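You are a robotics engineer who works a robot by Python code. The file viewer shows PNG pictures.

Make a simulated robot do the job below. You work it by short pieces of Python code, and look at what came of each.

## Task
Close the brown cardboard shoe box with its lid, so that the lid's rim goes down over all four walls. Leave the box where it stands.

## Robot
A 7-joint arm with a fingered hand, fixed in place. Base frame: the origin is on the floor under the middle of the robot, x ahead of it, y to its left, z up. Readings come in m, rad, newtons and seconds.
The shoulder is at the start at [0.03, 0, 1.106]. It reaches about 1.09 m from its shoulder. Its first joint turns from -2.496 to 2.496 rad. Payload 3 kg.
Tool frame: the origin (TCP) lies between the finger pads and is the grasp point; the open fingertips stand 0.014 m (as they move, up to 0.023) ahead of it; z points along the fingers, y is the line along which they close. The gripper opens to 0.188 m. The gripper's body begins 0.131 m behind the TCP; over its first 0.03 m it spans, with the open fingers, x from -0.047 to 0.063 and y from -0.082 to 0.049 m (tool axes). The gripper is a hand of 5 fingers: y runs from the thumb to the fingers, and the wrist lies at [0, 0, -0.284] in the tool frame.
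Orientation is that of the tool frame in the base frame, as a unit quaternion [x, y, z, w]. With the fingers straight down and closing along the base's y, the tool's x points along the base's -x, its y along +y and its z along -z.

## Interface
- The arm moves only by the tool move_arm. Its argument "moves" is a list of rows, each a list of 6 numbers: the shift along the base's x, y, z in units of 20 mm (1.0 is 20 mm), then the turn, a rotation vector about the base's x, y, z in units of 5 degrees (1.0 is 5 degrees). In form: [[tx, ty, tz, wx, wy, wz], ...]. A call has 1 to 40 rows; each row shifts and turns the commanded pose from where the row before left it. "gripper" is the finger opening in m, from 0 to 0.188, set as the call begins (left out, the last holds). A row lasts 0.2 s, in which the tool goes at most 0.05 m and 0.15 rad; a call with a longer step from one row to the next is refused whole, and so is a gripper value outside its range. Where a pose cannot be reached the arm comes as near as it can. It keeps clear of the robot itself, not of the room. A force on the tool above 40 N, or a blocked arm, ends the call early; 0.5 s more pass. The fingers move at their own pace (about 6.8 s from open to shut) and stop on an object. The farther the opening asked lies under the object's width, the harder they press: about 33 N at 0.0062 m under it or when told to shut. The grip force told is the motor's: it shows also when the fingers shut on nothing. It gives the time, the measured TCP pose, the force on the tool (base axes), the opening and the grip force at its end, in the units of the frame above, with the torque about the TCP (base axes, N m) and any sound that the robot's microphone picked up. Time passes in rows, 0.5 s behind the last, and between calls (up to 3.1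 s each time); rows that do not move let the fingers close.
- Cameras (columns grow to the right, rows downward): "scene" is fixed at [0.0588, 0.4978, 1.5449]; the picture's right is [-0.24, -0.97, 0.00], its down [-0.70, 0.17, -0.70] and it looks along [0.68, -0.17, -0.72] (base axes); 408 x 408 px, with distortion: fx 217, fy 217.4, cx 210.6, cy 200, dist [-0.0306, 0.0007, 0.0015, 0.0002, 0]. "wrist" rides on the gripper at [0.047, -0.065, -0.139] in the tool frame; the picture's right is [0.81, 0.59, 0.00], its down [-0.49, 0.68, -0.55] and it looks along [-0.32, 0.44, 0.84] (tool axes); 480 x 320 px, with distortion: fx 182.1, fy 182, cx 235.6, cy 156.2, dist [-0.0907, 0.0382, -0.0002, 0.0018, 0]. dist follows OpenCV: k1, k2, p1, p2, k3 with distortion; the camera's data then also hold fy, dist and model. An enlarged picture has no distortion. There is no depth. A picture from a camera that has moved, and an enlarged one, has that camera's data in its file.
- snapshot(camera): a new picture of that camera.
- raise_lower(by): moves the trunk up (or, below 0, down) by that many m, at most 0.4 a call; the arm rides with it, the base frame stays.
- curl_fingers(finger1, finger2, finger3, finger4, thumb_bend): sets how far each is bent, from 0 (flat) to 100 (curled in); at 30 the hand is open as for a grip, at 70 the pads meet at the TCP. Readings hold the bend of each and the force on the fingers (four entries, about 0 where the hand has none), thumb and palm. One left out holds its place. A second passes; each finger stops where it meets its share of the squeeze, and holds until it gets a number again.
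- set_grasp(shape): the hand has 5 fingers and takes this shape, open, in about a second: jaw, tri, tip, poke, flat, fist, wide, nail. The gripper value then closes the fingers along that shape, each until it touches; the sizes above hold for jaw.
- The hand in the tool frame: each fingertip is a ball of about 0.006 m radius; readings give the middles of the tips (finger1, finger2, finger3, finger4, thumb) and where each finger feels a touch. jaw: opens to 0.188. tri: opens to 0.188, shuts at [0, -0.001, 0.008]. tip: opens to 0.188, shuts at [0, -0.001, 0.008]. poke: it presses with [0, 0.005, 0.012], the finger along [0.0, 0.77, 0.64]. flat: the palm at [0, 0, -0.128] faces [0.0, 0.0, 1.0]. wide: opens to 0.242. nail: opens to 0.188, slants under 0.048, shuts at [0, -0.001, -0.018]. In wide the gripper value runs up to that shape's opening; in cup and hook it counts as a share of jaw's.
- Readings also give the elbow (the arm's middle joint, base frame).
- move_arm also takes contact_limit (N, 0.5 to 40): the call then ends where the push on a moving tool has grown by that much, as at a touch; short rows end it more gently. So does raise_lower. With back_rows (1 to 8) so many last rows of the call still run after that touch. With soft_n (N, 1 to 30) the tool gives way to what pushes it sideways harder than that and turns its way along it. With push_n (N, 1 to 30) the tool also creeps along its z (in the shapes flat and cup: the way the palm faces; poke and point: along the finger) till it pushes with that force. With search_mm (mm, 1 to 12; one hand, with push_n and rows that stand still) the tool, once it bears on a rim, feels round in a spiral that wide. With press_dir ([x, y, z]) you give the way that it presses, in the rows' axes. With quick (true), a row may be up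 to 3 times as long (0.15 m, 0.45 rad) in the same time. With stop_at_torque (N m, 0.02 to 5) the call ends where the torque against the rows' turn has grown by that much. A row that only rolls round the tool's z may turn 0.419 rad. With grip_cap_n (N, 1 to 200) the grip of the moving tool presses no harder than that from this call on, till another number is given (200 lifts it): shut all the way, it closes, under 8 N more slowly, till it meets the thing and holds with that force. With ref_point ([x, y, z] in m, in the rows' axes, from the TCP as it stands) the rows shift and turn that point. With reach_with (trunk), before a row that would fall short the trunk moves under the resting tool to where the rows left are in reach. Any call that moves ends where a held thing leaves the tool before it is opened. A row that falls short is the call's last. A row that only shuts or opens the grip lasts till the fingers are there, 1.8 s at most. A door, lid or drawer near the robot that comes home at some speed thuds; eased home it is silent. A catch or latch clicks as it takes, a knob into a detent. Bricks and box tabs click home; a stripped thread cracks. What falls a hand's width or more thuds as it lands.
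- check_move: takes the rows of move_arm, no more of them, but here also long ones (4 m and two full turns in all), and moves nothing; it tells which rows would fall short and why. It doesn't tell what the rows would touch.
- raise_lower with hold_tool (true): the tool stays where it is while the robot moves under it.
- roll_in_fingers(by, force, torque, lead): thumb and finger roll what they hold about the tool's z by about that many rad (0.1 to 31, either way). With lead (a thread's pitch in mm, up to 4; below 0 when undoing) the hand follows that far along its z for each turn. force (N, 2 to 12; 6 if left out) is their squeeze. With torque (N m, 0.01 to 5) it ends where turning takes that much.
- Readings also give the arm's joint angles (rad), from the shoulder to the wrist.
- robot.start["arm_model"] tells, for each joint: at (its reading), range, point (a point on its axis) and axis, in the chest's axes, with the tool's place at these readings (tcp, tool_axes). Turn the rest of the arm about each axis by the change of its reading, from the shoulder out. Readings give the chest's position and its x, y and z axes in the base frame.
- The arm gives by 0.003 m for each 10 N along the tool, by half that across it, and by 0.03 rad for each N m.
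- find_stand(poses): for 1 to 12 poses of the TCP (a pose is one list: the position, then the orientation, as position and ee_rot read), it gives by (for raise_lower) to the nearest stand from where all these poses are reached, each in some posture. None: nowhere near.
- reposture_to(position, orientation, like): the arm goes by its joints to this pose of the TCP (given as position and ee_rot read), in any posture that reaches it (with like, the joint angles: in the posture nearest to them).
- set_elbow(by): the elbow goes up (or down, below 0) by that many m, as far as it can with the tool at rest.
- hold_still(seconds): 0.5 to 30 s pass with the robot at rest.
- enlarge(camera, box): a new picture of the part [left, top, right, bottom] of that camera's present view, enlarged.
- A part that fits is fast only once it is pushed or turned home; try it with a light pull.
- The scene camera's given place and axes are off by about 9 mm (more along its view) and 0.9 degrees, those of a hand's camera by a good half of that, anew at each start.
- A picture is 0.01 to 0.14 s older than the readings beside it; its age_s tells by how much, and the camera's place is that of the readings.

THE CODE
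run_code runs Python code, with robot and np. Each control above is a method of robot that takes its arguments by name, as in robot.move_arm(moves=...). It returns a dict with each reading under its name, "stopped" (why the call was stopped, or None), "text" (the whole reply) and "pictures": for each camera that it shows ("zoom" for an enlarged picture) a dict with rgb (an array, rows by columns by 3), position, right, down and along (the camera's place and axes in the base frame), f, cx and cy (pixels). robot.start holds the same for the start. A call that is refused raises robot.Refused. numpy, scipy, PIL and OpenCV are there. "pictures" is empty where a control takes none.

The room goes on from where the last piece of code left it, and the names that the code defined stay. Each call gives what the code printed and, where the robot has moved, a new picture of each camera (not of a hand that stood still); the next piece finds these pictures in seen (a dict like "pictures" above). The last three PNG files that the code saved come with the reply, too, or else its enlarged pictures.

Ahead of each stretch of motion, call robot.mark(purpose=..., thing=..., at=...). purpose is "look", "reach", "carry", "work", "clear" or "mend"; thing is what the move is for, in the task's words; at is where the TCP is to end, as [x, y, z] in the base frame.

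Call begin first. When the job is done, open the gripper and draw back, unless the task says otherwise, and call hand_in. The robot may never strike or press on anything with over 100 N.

Request:
begin()

```text
The code runs in /workdir/runs/start0.
time: 0.0
position: [0.5486, -0.0245, 1.0721]
ee_rot: [-0.001, 1.0, -0.001, 0.0]
contact_force: [0.9, -0.1, 0.7]
ft_torque: [0.01, 0.0, -0.01]
opening: 0.1881
finger_force: 0.1
shape: jaw
bend: [30.0, 30.0, 30.0, 30.0, 30.0]
finger forces: [0.0, 0.0, 0.1, 0.0, 0.0, 0.1]
fingertips: [[0.0953, -0.0305, 0.0079], [0.0593, 0.0808, 0.0082], [-0.0594, 0.0808, 0.0081], [-0.0955, -0.0314, 0.0072], [-0.0008, -0.0999, 0.0075]]
joint angles: [-0.115, 0.246, 0.129, 0.274, -0.197, 0.431, -1.576]
elbow: [0.3623, -0.0248, 1.4824]
trunk travel left (down, up): [-0.215, 0.275]
chest position: [0.0007, 0.0004, 1.1916]
chest axes: [[1.0, -0.0002, 0.0], [0.0002, 1.0, 0.0], [0.0, 0.0, 1.0]]
at 0 s; pictures: scene, wrist
```

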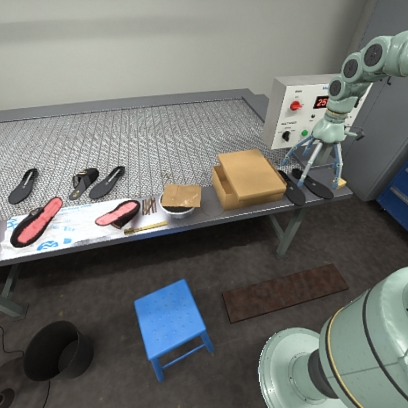

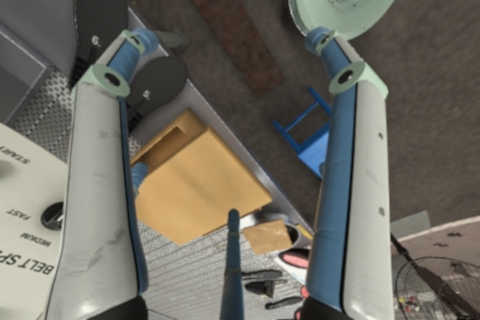

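```python
print(robot.start.keys())
for k,v in robot.start['pictures'].items():
    print(k,{a:b for a,b in v.items() if a!='rgb'})
print(robot.start['arm_model'])
z1=robot.enlarge(camera='scene',box=[200,130,300,230])
z2=robot.enlarge(camera='wrist',box=[120,90,290,260])
for z in (z1,z2):
    print(z['text'])
    print({a:b for a,b in z['pictures']['zoom'].items() if a!='rgb'}, z['pictures']['zoom']['rgb'].shape)
```

```text
dict_keys(['stopped', 'text', 'time', 'position', 'ee_rot', 'contact_force', 'ft_torque', 'opening', 'finger_force', 'shape', 'bend', 'finger forces', 'fingertips', 'joint angles', 'elbow', 'trunk travel left (down, up)', 'chest position', 'chest axes', 'pictures', 'arm_model'])
scene {'position': array([0.0588, 0.4978, 1.5449]), 'right': array([-0.2429, -0.9701,  0.    ]), 'down': array([-0.6957,  0.1742, -0.6969]), 'along': array([ 0.676 , -0.1692, -0.7172]), 'f': 217.0, 'cx': 210.6, 'cy': 200.0, 'fy': 217.4, 'dist': array([-0.0306,  0.0007,  0.0015,  0.0002,  0.    ]), 'model': 'radial', 'age_s': 0.126}
wrist {'position': array([ 0.5031, -0.0888,  1.2127]), 'right': array([-0.8092,  0.5876, -0.0012]), 'down': array([0.4918, 0.6782, 0.546 ]), 'along': array([ 0.3217,  0.4413, -0.8377]), 'f': 182.1, 'cx': 235.6, 'cy': 156.2, 'fy': 182.0, 'dist': array([-0.0907,  0.0382, -0.0002,  0.0018,  0.    ]), 'model': 'radial', 'age_s': 0.033}
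{'at': [-0.11484, 0.24522, 0.12881, 0.27471, -0.19757, 0.43162, -1.57638], 'range': [[-2.46091, 2.46091], [-0.41888, 0.64577], [-0.62832, 0.62832], [-0.29671, 0.64577], [-2.86234, 2.86234], [-0.68068, 0.68068], [-3.00197, 3.00197]], 'point': [[0.03, 0.0, -0.085], [0.073, 0.005, 0.1123], [0.1544, 0.0065, 0.2018], [0.3653, -0.0235, 0.2914], [0.4236, -0.0238, 0.2749], [0.5493, -0.0245, 0.1651], [0.5493, -0.0245, 0.1051]], 'axis': [[0.0, 0.0, -1.0], [-0.3439, 2.9802, 0.0], [1.4729, 0.1699, -1.3423], [0.2363, 3.9208, 0.7557], [0.9622, -0.0055, -0.2722], [0.0173, 3.0, 0.0001], [0.0, 0.0, -1.0]], 'slides': [False, False, False, False, False, False, False], 'tcp': [0.5493, -0.0245, -0.1187], 'tool_axes': [[-1.0, 0.0002, 0.0], [0.0002, 1.0, 0.0], [0.0, 0.0, -1.0]]}
4.04 times; it has an f, cx and cy of its own
{'position': array([0.0588, 0.4978, 1.5449]), 'right': array([-0.2429, -0.9701,  0.    ]), 'down': array([-0.6957,  0.1742, -0.6969]), 'along': array([ 0.676 , -0.1692, -0.7172]), 'f': 877.4, 'cx': 43.0, 'cy': 285.8, 'age_s': 0.126} (408, 408, 3)
1.79 times; it has an f, cx and cy of its own
{'position': array([ 0.5031, -0.0888,  1.2127]), 'right': array([-0.8092,  0.5876, -0.0012]), 'down': array([0.4918, 0.6782, 0.546 ]), 'along': array([ 0.3217,  0.4413, -0.8377]), 'f': 326.3, 'cx': 299.1, 'cy': 123.8, 'age_s': 0.033} (320, 480, 3)
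at 0 s; pictures: 002_zoom.png, 003_zoom.png
```

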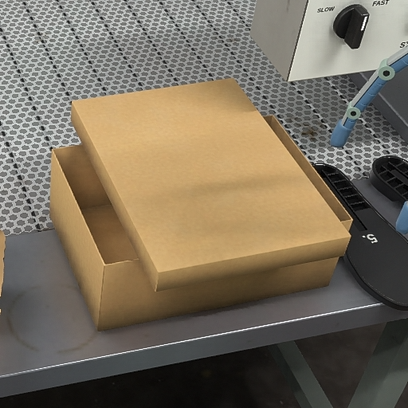

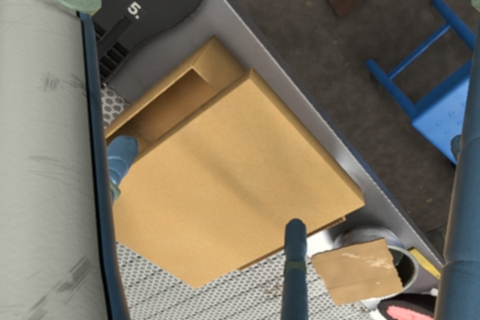

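```python
from PIL import Image
import cv2
def save(p,name,s=3):
    im=Image.fromarray(p['rgb'].astype(np.uint8)); im=im.resize((im.width*s,im.height*s),Image.BICUBIC); im.save(name)
zs=robot.enlarge(camera='scene',box=[207,138,291,222])['pictures']['zoom']
zw=robot.enlarge(camera='wrist',box=[120,100,285,255])['pictures']['zoom']
save(zs,'zs.png',3); save(zw,'zw.png',3)
save(robot.start['pictures']['scene'],'sc.png',3)
print({a:b for a,b in zs.items() if a!='rgb'})
print({a:b for a,b in zw.items() if a!='rgb'})
```

```text
{'position': array([0.0588, 0.4978, 1.5449]), 'right': array([-0.2429, -0.9701,  0.    ]), 'down': array([-0.6957,  0.1742, -0.6969]), 'along': array([ 0.676 , -0.1692, -0.7172]), 'f': 1046.5, 'cx': 17.3, 'cy': 301.2, 'age_s': 0.126}
{'position': array([ 0.5031, -0.0888,  1.2127]), 'right': array([-0.8092,  0.5876, -0.0012]), 'down': array([0.4918, 0.6782, 0.546 ]), 'along': array([ 0.3217,  0.4413, -0.8377]), 'f': 358.3, 'cx': 310.0, 'cy': 115.1, 'age_s': 0.033}
at 0 s; pictures: zs.png, zw.png, sc.png
```

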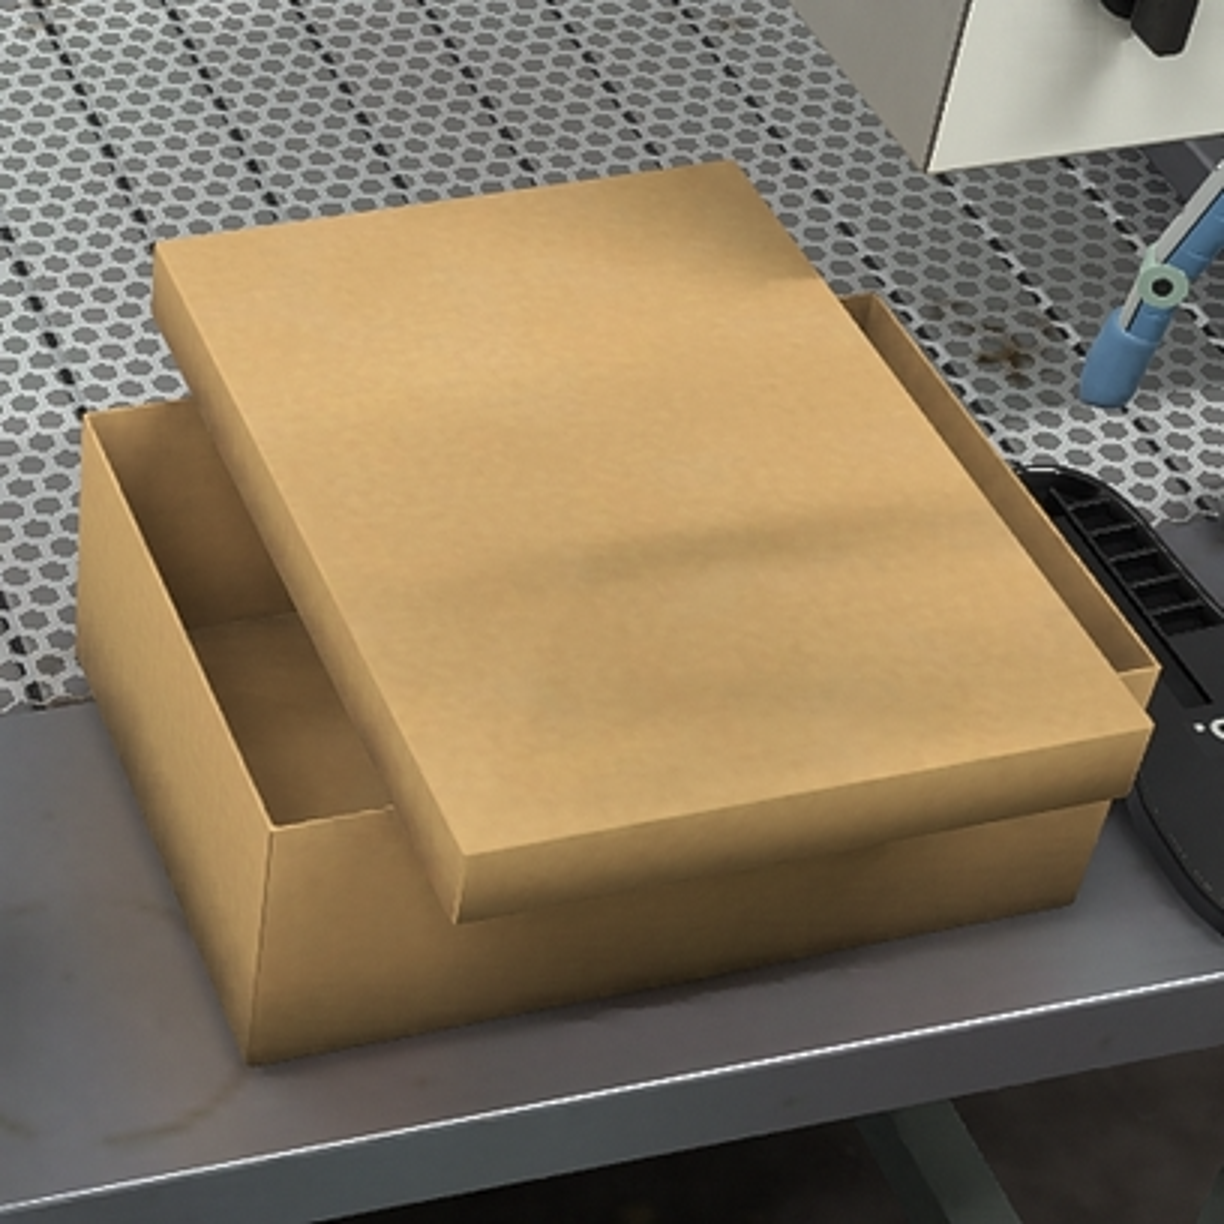

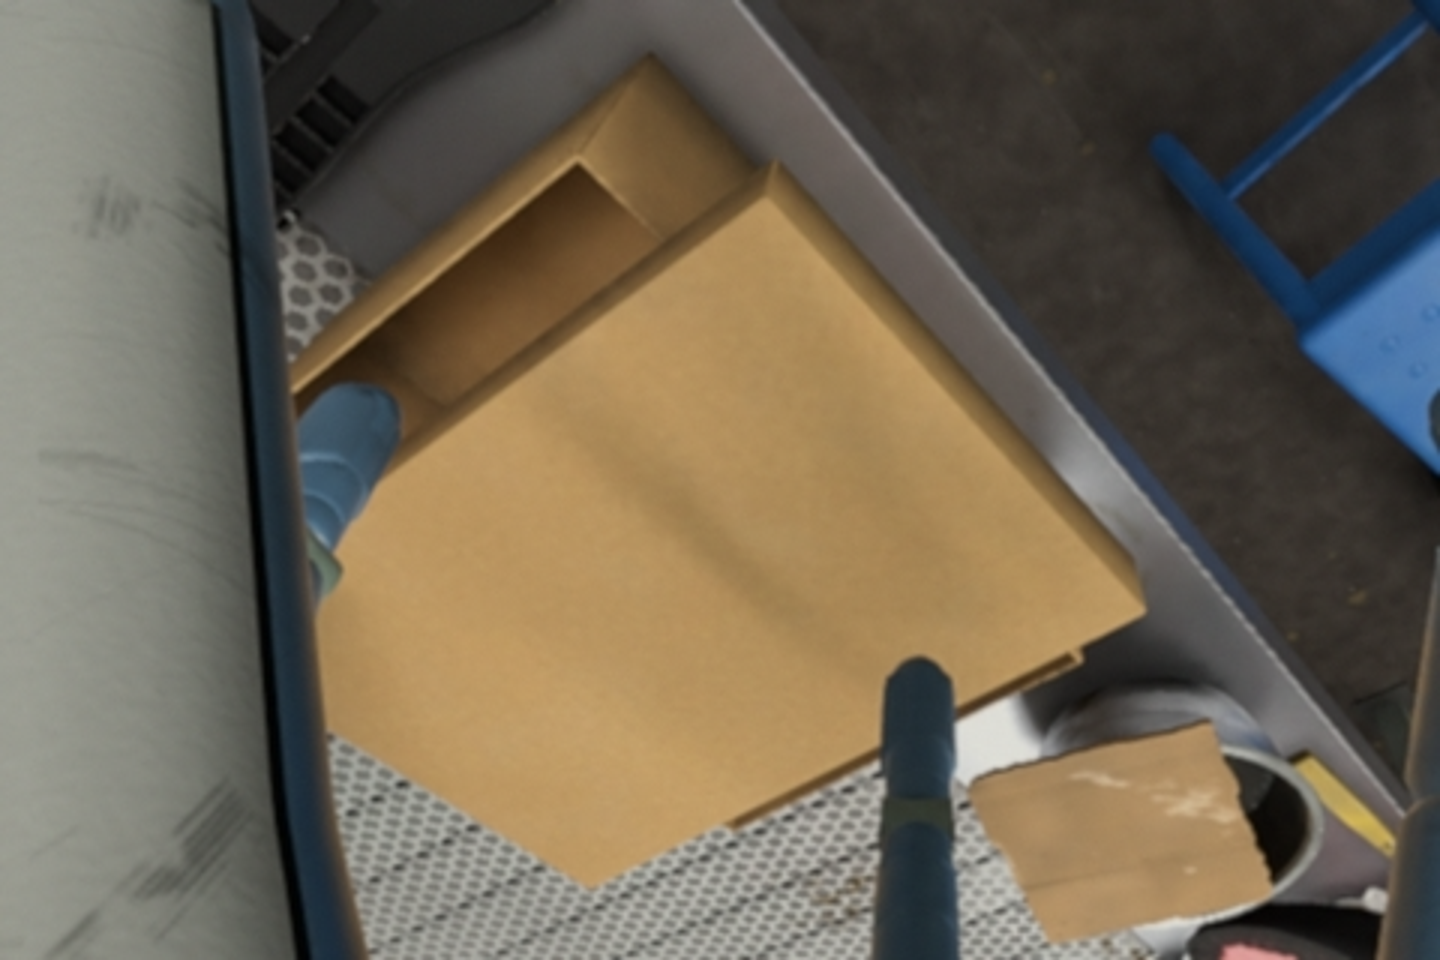

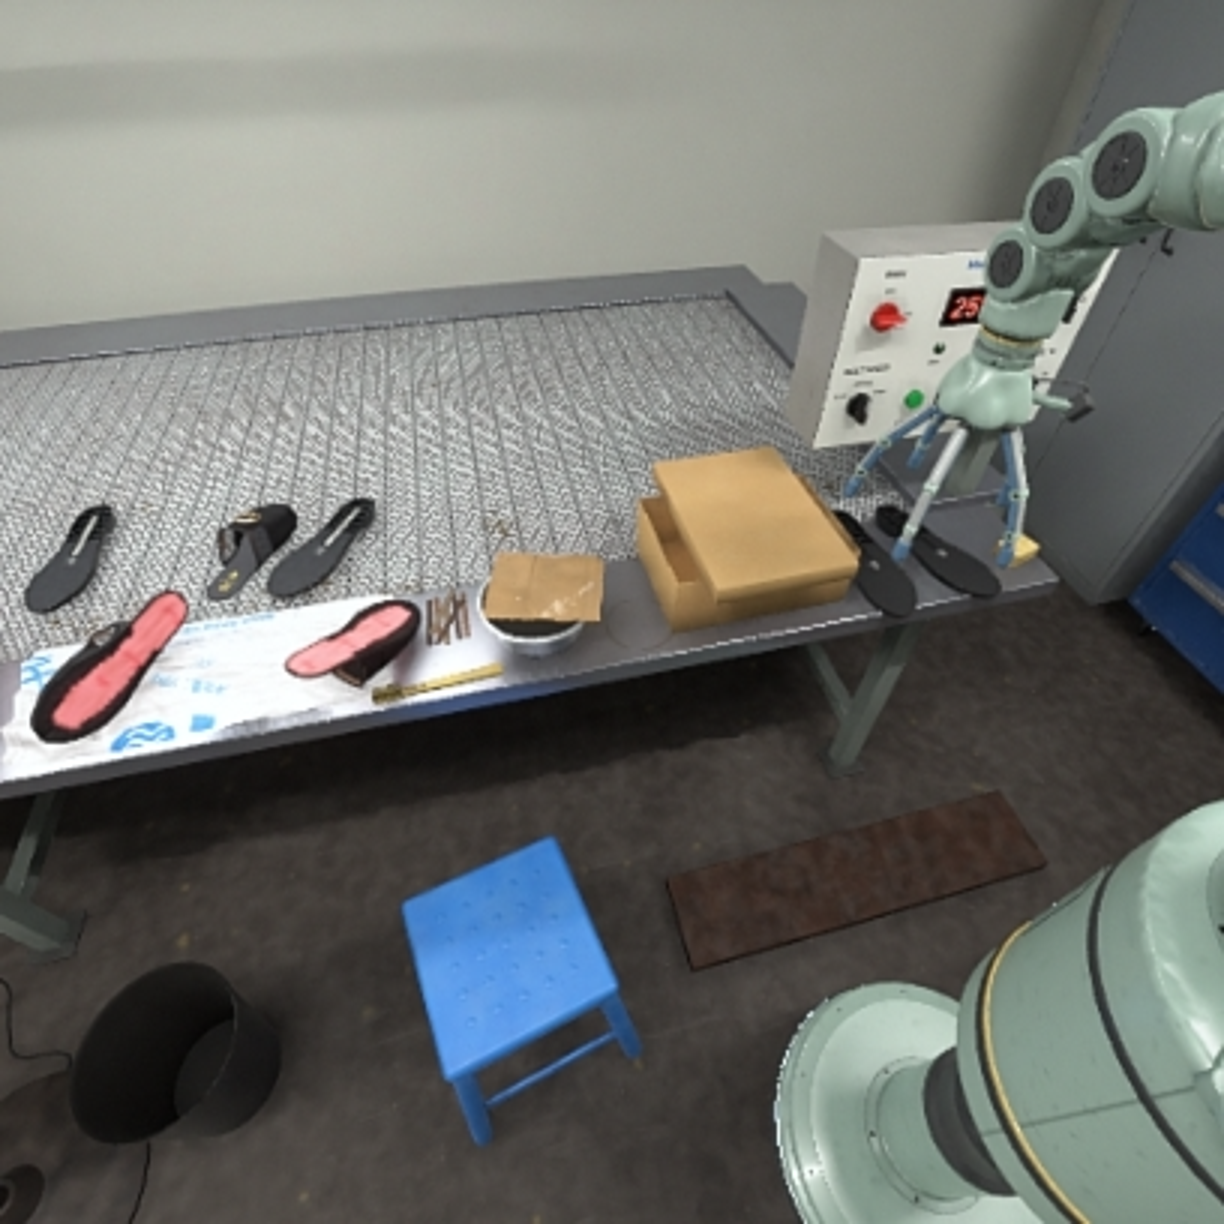

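```python
from scipy.optimize import least_squares
from scipy.spatial.transform import Rotation as Rot
def ray(p,u,v,s=3):
    u=(u+0.5)/s-0.5; v=(v+0.5)/s-0.5
    d=p['along']+p['right']*(u-p['cx'])/p['f']+p['down']*(v-p['cy'])/p['f']
    return p['position'],d/np.linalg.norm(d)
def tri(rs):
    A=np.zeros((3,3));b=np.zeros(3)
    for o,d in rs:
        M=np.eye(3)-np.outer(d,d);A+=M;b+=M@o
    x=np.linalg.solve(A,b)
    return x,[np.linalg.norm(np.cross(x-o,d)) for o,d in rs]
S={'LtFL':(158,243),'LtFR':(733,161),'LtNR':(1153,723),'LtNL':(466,855),'LbNL':(457,922),'LbNR':(1130,794),'LbFL':(153,310),
'BtFL':(86,414),'BtNL':(273,828),'BtNR':(1160,666),'BtFR':(875,293),'BbNL':(249,1063),'BbNR':(1074,903),'BbFL':(77,660)}
W={'LtNR':(769,196),'LtNL':(1146,609),'LtFL':(593,888),'LbNR':(777,159),'LbNL':(1135,565),'BtNR':(578,158),'BtNL':(1083,659),'BtFL':(733,828),'BbNR':(652,54)}
P={}
for k in W:
    P[k],e=tri([ray(zs,*S[k]),ray(zw,*W[k])]);print(k,P[k].round(4),np.round(e,4))
def corner(k,q):
    bx,by,ba,bl,bw,z0,bh,lx,ly,la,ll,lw,lh=q
    sx=1 if k[2]=='F' else -1; sy=1 if k[3]=='L' else -1
    if k[0]=='B':
        c=np.array([bx,by]);a=ba;v=np.array([sx*bw/2,sy*bl/2]);z=z0+(bh if k[1]=='t' else 0)
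    else:
        c=np.array([lx,ly]);a=la;v=np.array([sx*ll/2,sy*lw/2]);z=z0+bh+(lh if k[1]=='t' else 0)
    R=np.array([[np.cos(a),-np.sin(a)],[np.sin(a),np.cos(a)]])
    return np.r_[c+R@v,z]
def proj(p,X,e=np.zeros(6),s=3):
    R=np.array([p['right'],p['down'],p['along']])
    x=R@(X-p['position'])
    x=Rot.from_rotvec(e[3:]).apply(x-e[:3])
    return (np.array([p['cx']+p['f']*x[0]/x[2],p['cy']+p['f']*x[1]/x[2]])+0.5)*s-0.5
def res(t):
    q=t[:13];es=t[13:19];ew=t[19:25]
    r=[]
    for k in S:r+=list((proj(zs,corner(k,q),es)-S[k])/2)
    for k in W:r+=list((proj(zw,corner(k,q),ew)-W[k])/2.5)
    r+=list(es[:3]/0.006)+list(es[3:]/0.009)+list(ew[:3]/0.003)+list(ew[3:]/0.005)
    return np.array(r)
t0=np.r_[0.65,0.15,0,0.3,0.2,0.8,0.1,0.65,0.15,0,0.3,0.2,0.03,np.zeros(12)]
sol=least_squares(res,t0);print(sol.x.round(4),sol.cost)
print(np.sqrt(np.diag(np.linalg.inv(sol.jac.T@sol.jac))).round(4))
print(sol.fun.round(1))
```

```text
LtNR [0.6421 0.0049 0.9033] [0.0123 0.0123]
LtNL [0.6325 0.2291 0.9122] [0.0101 0.0101]
LtFL [0.9527 0.2354 0.9124] [0.0053 0.0053]
LbNR [0.6424 0.0042 0.8741] [0.012 0.012]
LbNL [0.6327 0.2294 0.886 ] [0.0092 0.0092]
BtNR [ 0.6997 -0.0362  0.8686] [0.0111 0.0111]
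BtNL [0.6834 0.2697 0.8839] [0.01 0.01]
BtFL [0.9006 0.2738 0.8812] [0.0072 0.0072]
BbNR [ 0.6977 -0.0348  0.761 ] [0.0127 0.0127]
[ 7.736e-01  1.050e-01  1.630e-02  2.933e-01  2.035e-01  7.858e-01
  1.086e-01  7.744e-01  1.046e-01  1.490e-02  3.054e-01  2.162e-01
  2.810e-02  9.600e-03  1.000e-03 -6.400e-03  8.600e-03 -1.880e-02
  8.200e-03 -3.000e-04  1.700e-03  2.300e-03 -2.800e-03 -2.000e-04
 -4.100e-03] 22.208936656742715
[0.0046 0.0032 0.0045 0.0026 0.002  0.0055 0.0012 0.0046 0.0032 0.0043
 0.003  0.0019 0.0006 0.0047 0.0038 0.0053 0.0026 0.0036 0.0033 0.0029
 0.0028 0.0028 0.0035 0.0041 0.0039]
[-0.9  0.4 -0.1  0.2  1.1  1.   0.3 -0.8 -0.8  0.  -0.2 -0.3 -0.1  0.5
 -0.   0.9  0.2 -0.6  0.1 -1.   0.5  0.4  0.3  1.8 -0.7 -0.1  0.5 -2.3
 -0.6  0.7  0.   0.9 -1.2 -1.2  0.7  0.3 -0.3 -2.4  0.2  0.5 -0.4  1.1
  1.3  0.9  0.3 -1.   1.6  0.2 -1.1  1.  -2.1  0.9 -0.1  0.6  0.8 -0.6
 -0.  -0.8]
at 0 s; pictures: none, as the robot has not moved
```

```python
zh=robot.enlarge(camera='scene',box=[272,110,356,194])['pictures']['zoom']
zc=robot.enlarge(camera='scene',box=[250,60,390,200])['pictures']['zoom']
save(zh,'zh.png',3); save(zc,'zc.png',3)
save(robot.start['pictures']['wrist'],'w0.png',3)
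st=robot.start
R0=Rot.from_quat(st['ee_rot']).as_matrix()
tips0=np.array(st['position'])+np.array(st['fingertips'])@R0.T
for t in tips0: print(t.round(4),proj(zh,t).round(0),proj(zh,t,sol.x[13:19]).round(0))
```

```text
[ 0.4534 -0.0552  1.0643] [1044. 1147.] [ 911. 1134.]
[0.4891 0.0562 1.0637] [ 527. 1126.] [ 408. 1109.]
[0.6078 0.0564 1.0638] [274. 825.] [169. 810.]
[ 0.6442 -0.0557  1.065 ] [582. 682.] [474. 672.]
[ 0.5496 -0.1244  1.0648] [1029.  852.] [905. 844.]
at 0 s; pictures: zh.png, zc.png, w0.png
```

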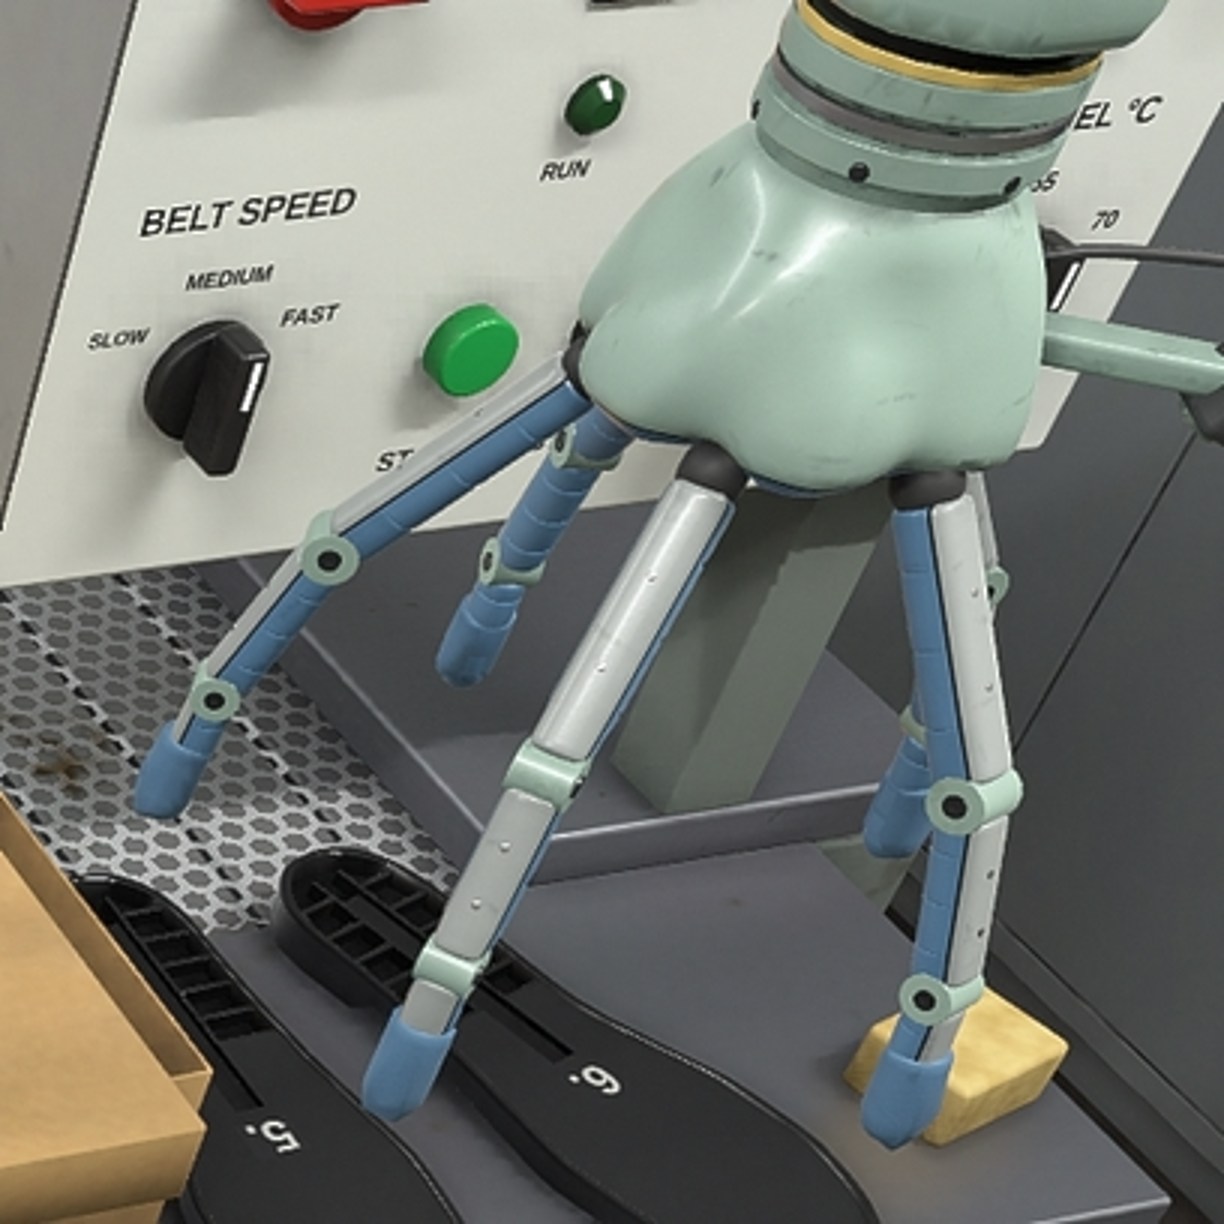

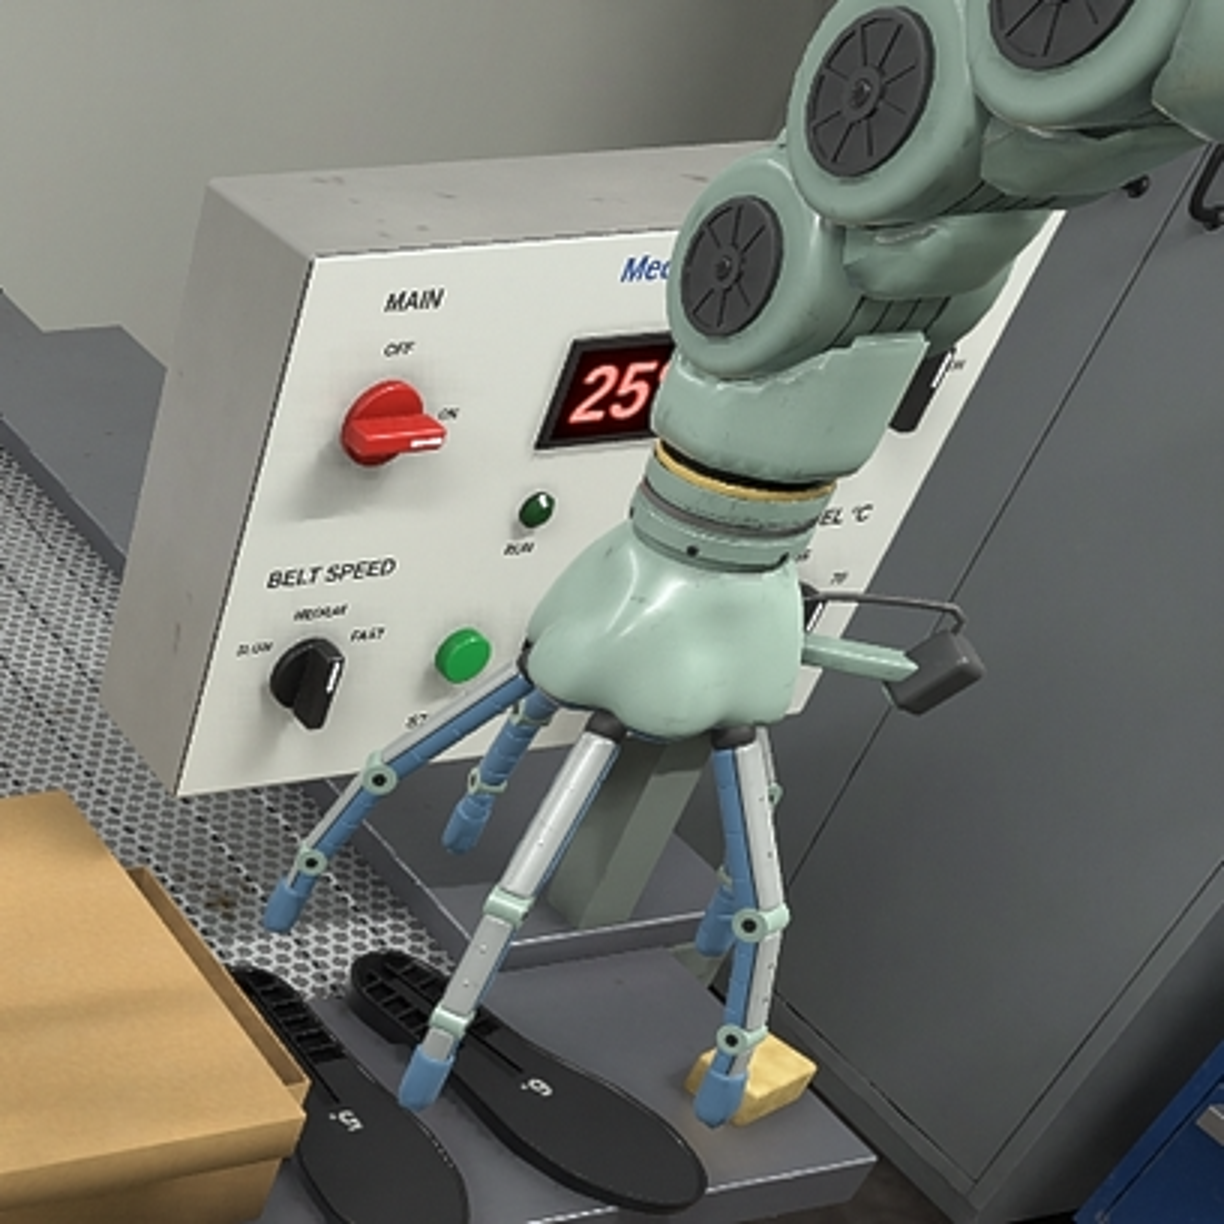

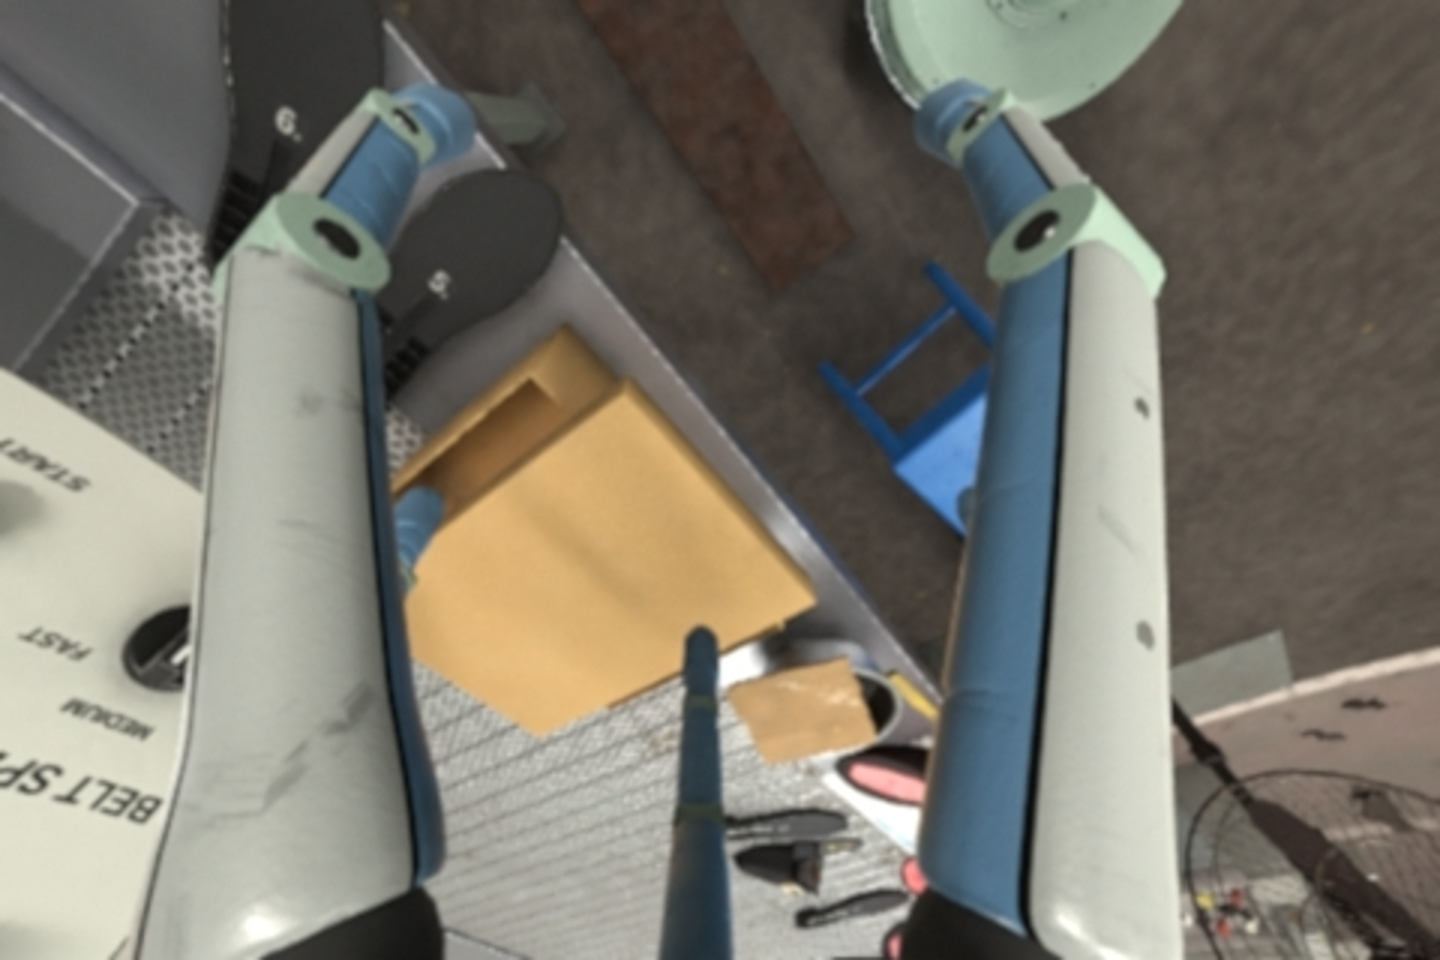

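```python
def proj(p,X,e=np.zeros(6),s=3):
    R=np.array([p['right'],p['down'],p['along']])
    x=R@(np.array(X)-p['position'])
    x=Rot.from_rotvec(e[3:]).apply(x-e[:3])
    a,b=x[0]/x[2],x[1]/x[2]
    if 'dist' in p:
        k1,k2,p1,p2,k3=p['dist'];r2=a*a+b*b;g=1+k1*r2+k2*r2*r2+k3*r2**3
        a,b=a*g+2*p1*a*b+p2*(r2+2*a*a),b*g+p1*(r2+2*b*b)+2*p2*a*b
    return (np.array([p['cx']+p['f']*a,p['cy']+p.get('fy',p['f'])*b])+0.5)*s-0.5
w0=robot.start['pictures']['wrist']
TS=[(895,1117),(392,1092),(160,793),(461,661),(889,830)]
TW={0:(943,120),2:(702,642),3:(426,506),4:(447,130)}
def res(t):
    q=t[:13];es=t[13:19];ew=t[19:25]
    r=[]
    for k in S:r+=list((proj(zs,corner(k,q),es)-S[k])/2)
    for k in W:r+=list((proj(zw,corner(k,q),ew)-W[k])/2.5)
    for i in range(5): r+=list((proj(zh,tips0[i],es)-TS[i])/4)
    for i in TW: r+=list((proj(w0,tips0[i],ew)-TW[i])/4)
    r+=list(es[:3]/0.006)+list(es[3:]/0.009)+list(ew[:3]/0.003)+list(ew[3:]/0.005)
    return np.array(r)
sol=least_squares(res,sol.x);print(sol.x.round(4),sol.cost)
print(np.sqrt(np.diag(np.linalg.inv(sol.jac.T@sol.jac))).round(4))
print(sol.fun.round(1))
es=sol.x[13:19];ew=sol.x[19:25]
def tri2(obs,x0=[0.8,0,1]):
    s=least_squares(lambda X:np.concatenate([proj(p,X,e)-uv for p,e,uv in obs]),x0);return s.x,s.fun
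F=tri2([(zh,es,(310,316)),(w0,ew,(55,645))]);print(F)
M=tri2([(zh,es,(229,277)),(w0,ew,(108,717))]);print(M)
def onplane(p,e,uv,ax,val):
    def X(t):
        return np.insert(t,ax,val)
    s=least_squares(lambda t:proj(p,X(t),e)-uv,np.delete([0.8,0,1.],ax));return X(s.x)
print(onplane(zc,es,(178,795),0,M[0][0]),onplane(zc,es,(315,258),0,M[0][0]))
# reach
c=sol.x[7:9];p=np.array(st['position'])
d=(np.r_[c,0.89]-p)/0.02
print(robot.check_move(moves=[[d[0],d[1],-4,0,0,0],[0,0,d[2]+4,0,0,0],[0,0,1,0,0,0],[0,0,0,0,0,-9],[0,0,0,0,0,-9],[0,0,-2.5,0,0,0]])['text'])
```

```text
[ 7.684e-01  1.042e-01  1.550e-02  2.935e-01  2.036e-01  7.851e-01
  1.087e-01  7.692e-01  1.038e-01  1.390e-02  3.055e-01  2.164e-01
  2.810e-02  1.070e-02  5.000e-03 -9.700e-03  8.500e-03 -1.950e-02
  7.600e-03  3.500e-03 -2.000e-04 -2.000e-04 -5.800e-03 -6.000e-04
 -5.400e-03] 26.222765341259286
[0.0017 0.0011 0.0033 0.0013 0.0012 0.0019 0.0008 0.0017 0.001  0.0032
 0.0017 0.001  0.0005 0.0028 0.0021 0.0033 0.0024 0.0029 0.0024 0.0009
 0.0009 0.0008 0.0028 0.0037 0.003 ]
[-0.9  0.4 -0.1  0.2  1.   0.9  0.2 -0.9 -0.9 -0.1 -0.2 -0.4 -0.2  0.6
 -0.   0.9  0.2 -0.7  0.2 -1.1  0.5  0.3  0.4  1.8 -0.7 -0.1  0.5 -2.2
 -0.5  0.4 -0.1  0.6 -1.1 -0.9  0.8  0.2 -0.4 -2.6  0.4  0.2 -0.5  1.
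  1.3  1.1  0.3 -0.8 -0.1  0.1  0.7  0.2 -0.7  0.8  0.2 -0.3  0.2  0.1
  0.7  0.6 -0.1 -0.3 -0.5  0.3 -0.4 -0.1  1.8  0.8 -1.6  0.9 -2.2  0.8
  1.2 -0.1 -0.1 -1.2 -0.1 -1.1]
(array([ 0.81645914, -0.10360931,  1.07268033]), array([ 0.4303704 , -3.01977593,  1.57719452, -2.145849  ]))
(array([ 0.81779695, -0.0710124 ,  1.08814166]), array([ 0.12973278, -0.76862585,  0.42834822, -0.54173101]))
[ 0.81779695 -0.01437992  0.98454161] [ 0.81779695 -0.01377104  1.26492212]
would fall short: row 1, 2, 3, 4, 5, 6 (row 1: joint 6 at its end (1 is at the shoulder); short by 0.121 m and 0.0 rad; no clear posture reaches the last pose from here; it does with the tool turned by [0.367, -0.367, 0.0] rad about the base axes; with reach_with the robot looks for a place from which the rows are in reach)
fingertips at the last pose, as now bent (base frame): [[0.739, 0.199, 0.853], [0.851, 0.163, 0.853], [0.851, 0.045, 0.853], [0.739, 0.009, 0.853], [0.67, 0.104, 0.853]]
at 0 s; pictures: scene, wrist
```

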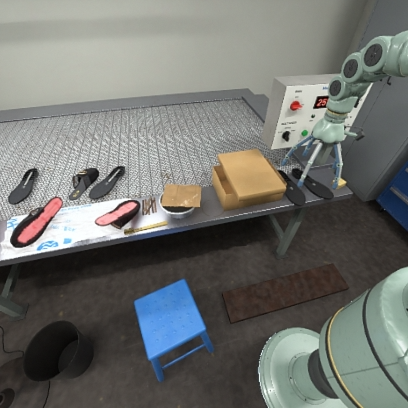

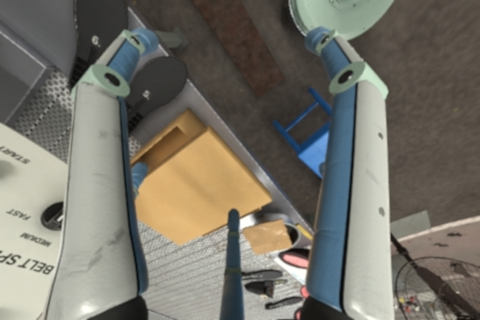

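```python
Rd=np.array([[-1,0,0],[0,1,0],[0,0,-1.]])
def Rz(a): return Rot.from_rotvec([0,0,np.radians(a)]).as_matrix()
def q(R): return list(Rot.from_matrix(R).as_quat())
c=sol.x[7:9]
for z in (0.86,0.89,0.92,0.96,1.0):
    r=robot.find_stand(poses=[[c[0],c[1],z]+q(Rd),[c[0],c[1],z]+q(Rz(-90)@Rd)])
    print(z,r['text'])
am=st['arm_model']
def fk(qq):
    dq=np.array(qq)-am['at']
    R=np.eye(3);t=np.zeros(3)
    for i in range(7):
        Ri=Rot.from_rotvec(np.array(am['axis'][i])*dq[i]).as_matrix();p=np.array(am['point'][i])
        t=t+R@(p-Ri@p);R=R@Ri
    return R@np.array(am['tcp'])+t,R@np.array(am['tool_axes']).T
rg=np.array(am['range'])
def ik(p,R,h,q0=None):
    ch=np.array([0,0,1.1916+h])
    def f(qq):
        a,b=fk(qq);return np.r_[a+ch-p,0.3*Rot.from_matrix(b@R.T).as_rotvec()]
    s=least_squares(f,am['at'] if q0 is None else q0,bounds=(rg[:,0],rg[:,1]));return s.x,np.linalg.norm(s.fun)
for h in (-0.2,-0.1,0,0.1,0.15,0.2,0.27):
    for z in (0.86,0.96):
        a,e=ik(np.r_[c,z],Rd,h);print(h,z,a.round(2),round(e,4))
```

```text
0.86 by: None
0.89 by: None
0.92 by: None
0.96 by: None
1.0 by: None
-0.2 0.86 [-0.19  0.42  0.02 -0.01 -0.01  0.57 -1.43] 0.0988
-0.2 0.96 [-0.19  0.36  0.02 -0.01 -0.02  0.62 -1.43] 0.1081
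-0.1 0.86 [-0.19  0.47  0.02 -0.01 -0.01  0.52 -1.43] 0.1008
-0.1 0.96 [-0.19  0.42  0.02 -0.01 -0.01  0.57 -1.43] 0.0988
0 0.86 [-0.19  0.52  0.02 -0.01 -0.    0.46 -1.43] 0.1146
0 0.96 [-0.19  0.47  0.02 -0.01 -0.01  0.52 -1.43] 0.1008
0.1 0.86 [-0.19  0.57  0.02 -0.01  0.01  0.4  -1.43] 0.1404
0.1 0.96 [-0.19  0.52  0.02 -0.01 -0.    0.46 -1.43] 0.1146
0.15 0.86 [-0.19  0.59  0.02 -0.01  0.01  0.37 -1.43] 0.158
0.15 0.96 [-0.19  0.54  0.02 -0.01  0.    0.43 -1.43] 0.126
0.2 0.86 [-0.19  0.62  0.02 -0.01  0.01  0.35 -1.43] 0.1786
0.2 0.96 [-0.19  0.57  0.02 -0.01  0.01  0.4  -1.43] 0.1404
0.27 0.86 [-0.19  0.64  0.02 -0.01  0.02  0.31 -1.43] 0.2123
0.27 0.96 [-0.19  0.6   0.02 -0.01  0.01  0.36 -1.43] 0.1659
at 0 s; pictures: scene, wrist
```

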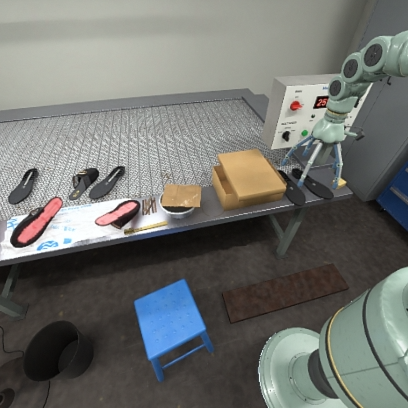

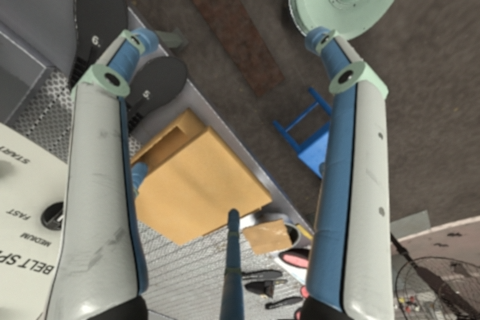

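```python
import time
def Ry(a): return Rot.from_rotvec([0,np.radians(a),0]).as_matrix()
def Rx(a): return Rot.from_rotvec([np.radians(a),0,0]).as_matrix()
t=time.time()
for tilt in (0,5,10,15,20,25,30,45):
    out=[]
    for x in (0.62,0.66,0.69,0.72,0.75,0.77,0.80):
        r=robot.find_stand(poses=[[x,0.104,0.91]+q(Ry(-tilt)@Rd)])
        out.append((x,r['by']))
    print(tilt,out,round(time.time()-t))
```

```text
0 [(0.62, 0.0), (0.66, 0.0), (0.69, None), (0.72, None), (0.75, None), (0.77, None), (0.8, None)] 1
5 [(0.62, 0.0), (0.66, 0.0), (0.69, 0.0), (0.72, None), (0.75, None), (0.77, None), (0.8, None)] 2
10 [(0.62, 0.0), (0.66, 0.0), (0.69, 0.0), (0.72, 0.0), (0.75, None), (0.77, None), (0.8, None)] 2
15 [(0.62, 0.0), (0.66, 0.0), (0.69, 0.0), (0.72, 0.0), (0.75, 0.0), (0.77, None), (0.8, None)] 3
20 [(0.62, 0.0), (0.66, 0.0), (0.69, 0.0), (0.72, 0.0), (0.75, 0.0), (0.77, 0.0), (0.8, None)] 4
25 [(0.62, 0.0), (0.66, 0.0), (0.69, 0.0), (0.72, 0.0), (0.75, 0.0), (0.77, 0.0), (0.8, 0.0)] 5
30 [(0.62, 0.0), (0.66, 0.0), (0.69, 0.0), (0.72, 0.0), (0.75, 0.0), (0.77, 0.0), (0.8, 0.0)] 5
45 [(0.62, 0.0), (0.66, 0.0), (0.69, 0.0), (0.72, 0.0), (0.75, 0.0), (0.77, 0.0), (0.8, 0.0)] 6
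at 0 s; pictures: scene, wrist
```

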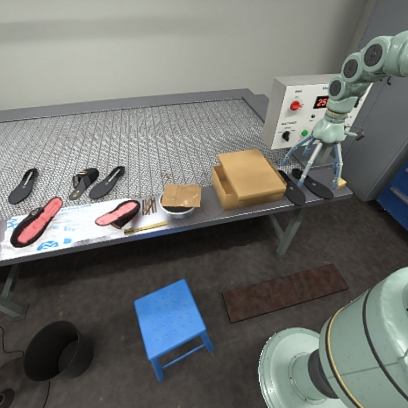

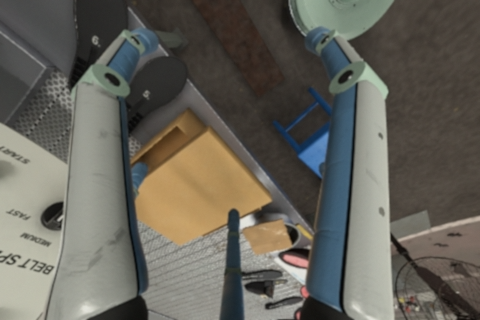

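```python
robot.mark(purpose='reach',thing='lid of the shoe box',at=[0.70,0.115,0.90])
r=robot.set_grasp(shape='wide');print(r['text'])
rw=r
zh2=robot.enlarge(camera='scene',box=[266,108,362,204])['pictures']['zoom'];save(zh2,'zh2.png')
```

```text
time: 0.9
position: [0.5485, -0.0244, 1.0721]
ee_rot: [-0.001, 1.0, -0.001, 0.0]
contact_force: [-0.4, -0.5, -0.5]
ft_torque: [0.02, -0.05, -0.02]
opening: 0.2403
finger_force: 0.0
shape: wide
bend: [11.0, 12.0, 12.0, 11.0, 0.0]
finger forces: [0.1, 0.1, 0.0, 0.0, 0.0, 0.0]
fingertips: [[0.1225, -0.0398, -0.0099], [0.0753, 0.1035, -0.0097], [-0.0754, 0.1026, -0.009], [-0.1223, -0.0399, -0.0098], [0.0004, -0.1264, -0.0129]]
joint angles: [-0.115, 0.246, 0.129, 0.274, -0.197, 0.431, -1.576]
elbow: [0.3644, -0.0239, 1.4842]
trunk travel left (down, up): [-0.215, 0.275]
chest position: [0.0007, 0.0004, 1.1916]
chest axes: [[1.0, 0.0, 0.0], [0.0, 1.0, 0.0], [0.0, 0.0, 1.0]]
at 1 s; pictures: scene, wrist, zh2.png
```

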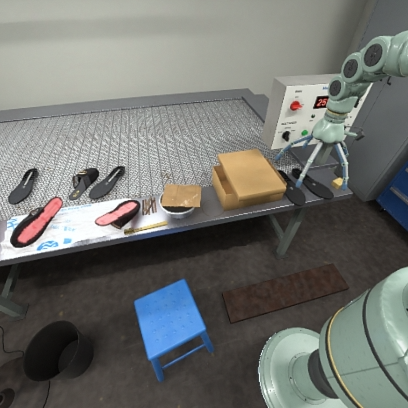

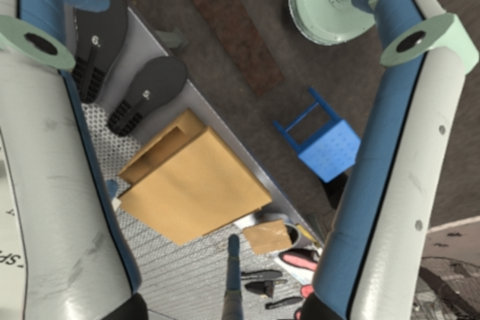

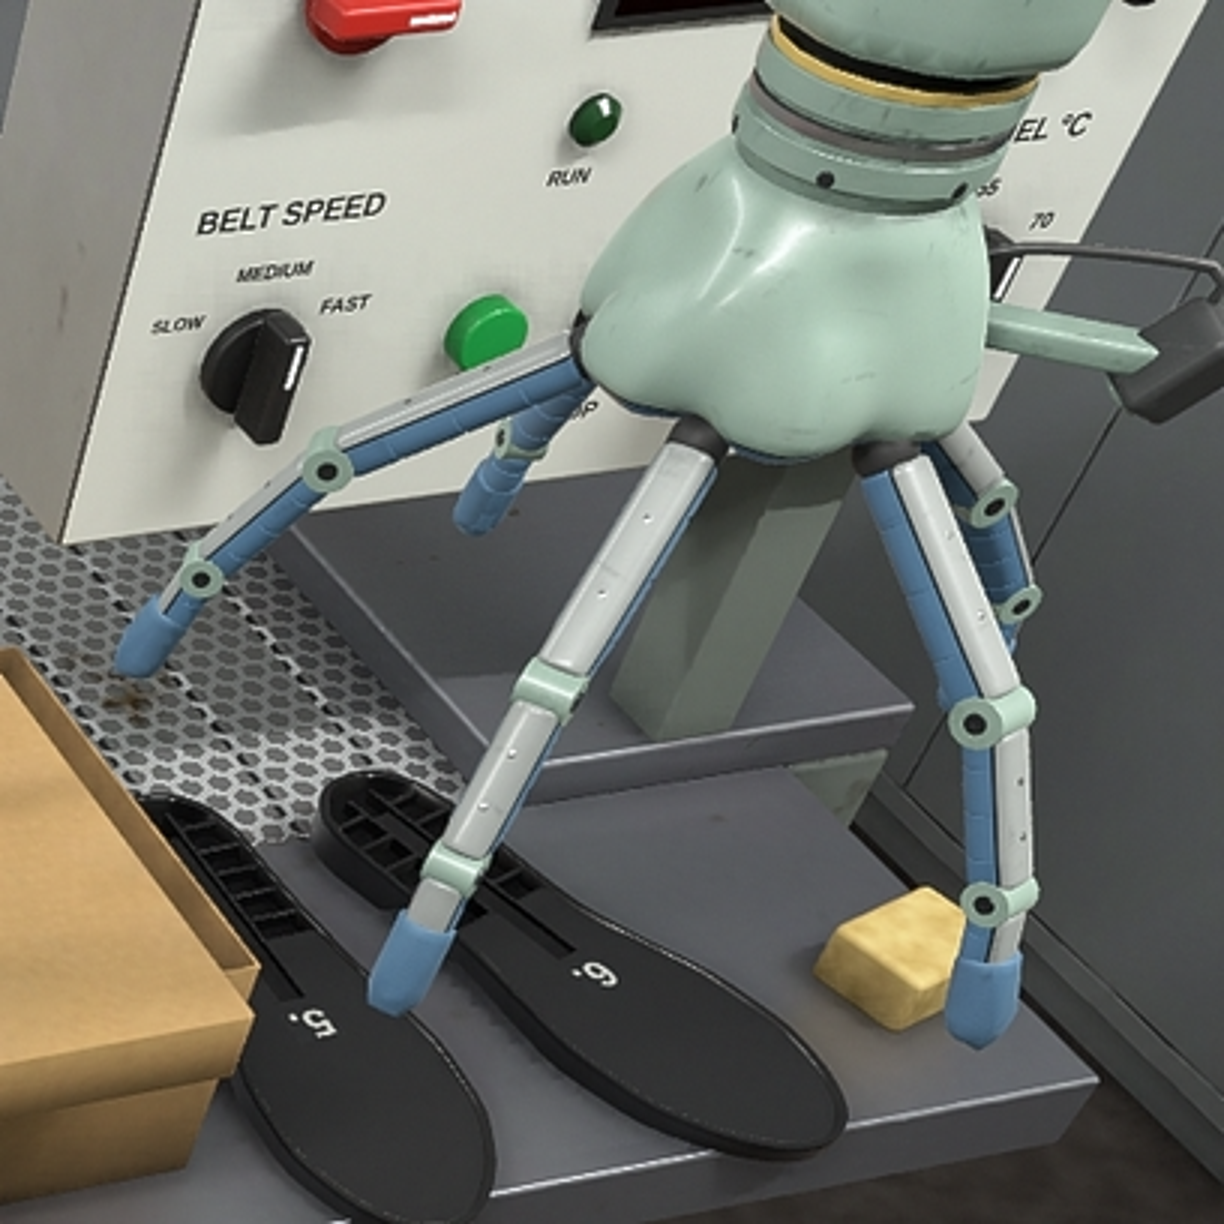

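```python
def fingerpt(p,e,uv,ang,side,r_):
    Rr=Rot.from_quat(r_['ee_rot']).as_matrix();o=np.array(r_['position'])
    er=np.array([np.cos(np.radians(ang)),np.sin(np.radians(ang)),0]);et=np.array([-er[1],er[0],0])
    sg=np.sign((Rr@et)@(p['position']-o))
    s=least_squares(lambda t:proj(p,o+Rr@(er*t[0]+et*side*sg+[0,0,t[1]]),e)-uv,[0.1,0]);return s.x
def show(pts):
    pts=np.array(pts);d=np.diff(pts,axis=0)
    print(pts.round(4).tolist(),np.linalg.norm(d,axis=1).round(4),np.degrees(np.arctan2(d[:,0],d[:,1])).round(1))
show([fingerpt(zh,es,uv,126,sd,st) for uv,sd in [((585,362),0),((329,559),0.008),((214,701),0.007),((160,793),0)]])
show([fingerpt(zh2,es,uv,126,sd,rw) for uv,sd in [((590,348),0),((327,471),0.008),((201,579),0.007),((136,657),0)]])
show([fingerpt(zh,es,uv,-18,sd,st) for uv,sd in [((925,475),0),((954,807),0.008),((923,999),0.007),((895,1117),0)]])
show([fingerpt(zh2,es,uv,-18,sd,rw) for uv,sd in [((885,448),0),((974,723),0.008),((983,904),0.007),((978,1021),0)]])
zw2=robot.enlarge(camera='wrist',box=[100,100,290,255])['pictures']['zoom'];save(zw2,'zw2.png')
```

```text
[[0.0404, -0.1306], [0.0794, -0.0743], [0.0944, -0.0285], [0.0999, 0.0066]] [0.0685 0.0482 0.0355] [34.7 18.2  8.9]
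[[0.0393, -0.1302], [0.0921, -0.0859], [0.1157, -0.0445], [0.1271, -0.0099]] [0.0689 0.0477 0.0365] [50.  29.7 18.2]
[[0.038, -0.1311], [0.0801, -0.073], [0.0945, -0.0277], [0.0999, 0.0081]] [0.0718 0.0476 0.0362] [36.  17.5  8.7]
[[0.0385, -0.1305], [0.0922, -0.0846], [0.1157, -0.0431], [0.1275, -0.0087]] [0.0706 0.0477 0.0363] [49.5 29.4 18.9]
at 1 s; pictures: zw2.png
```

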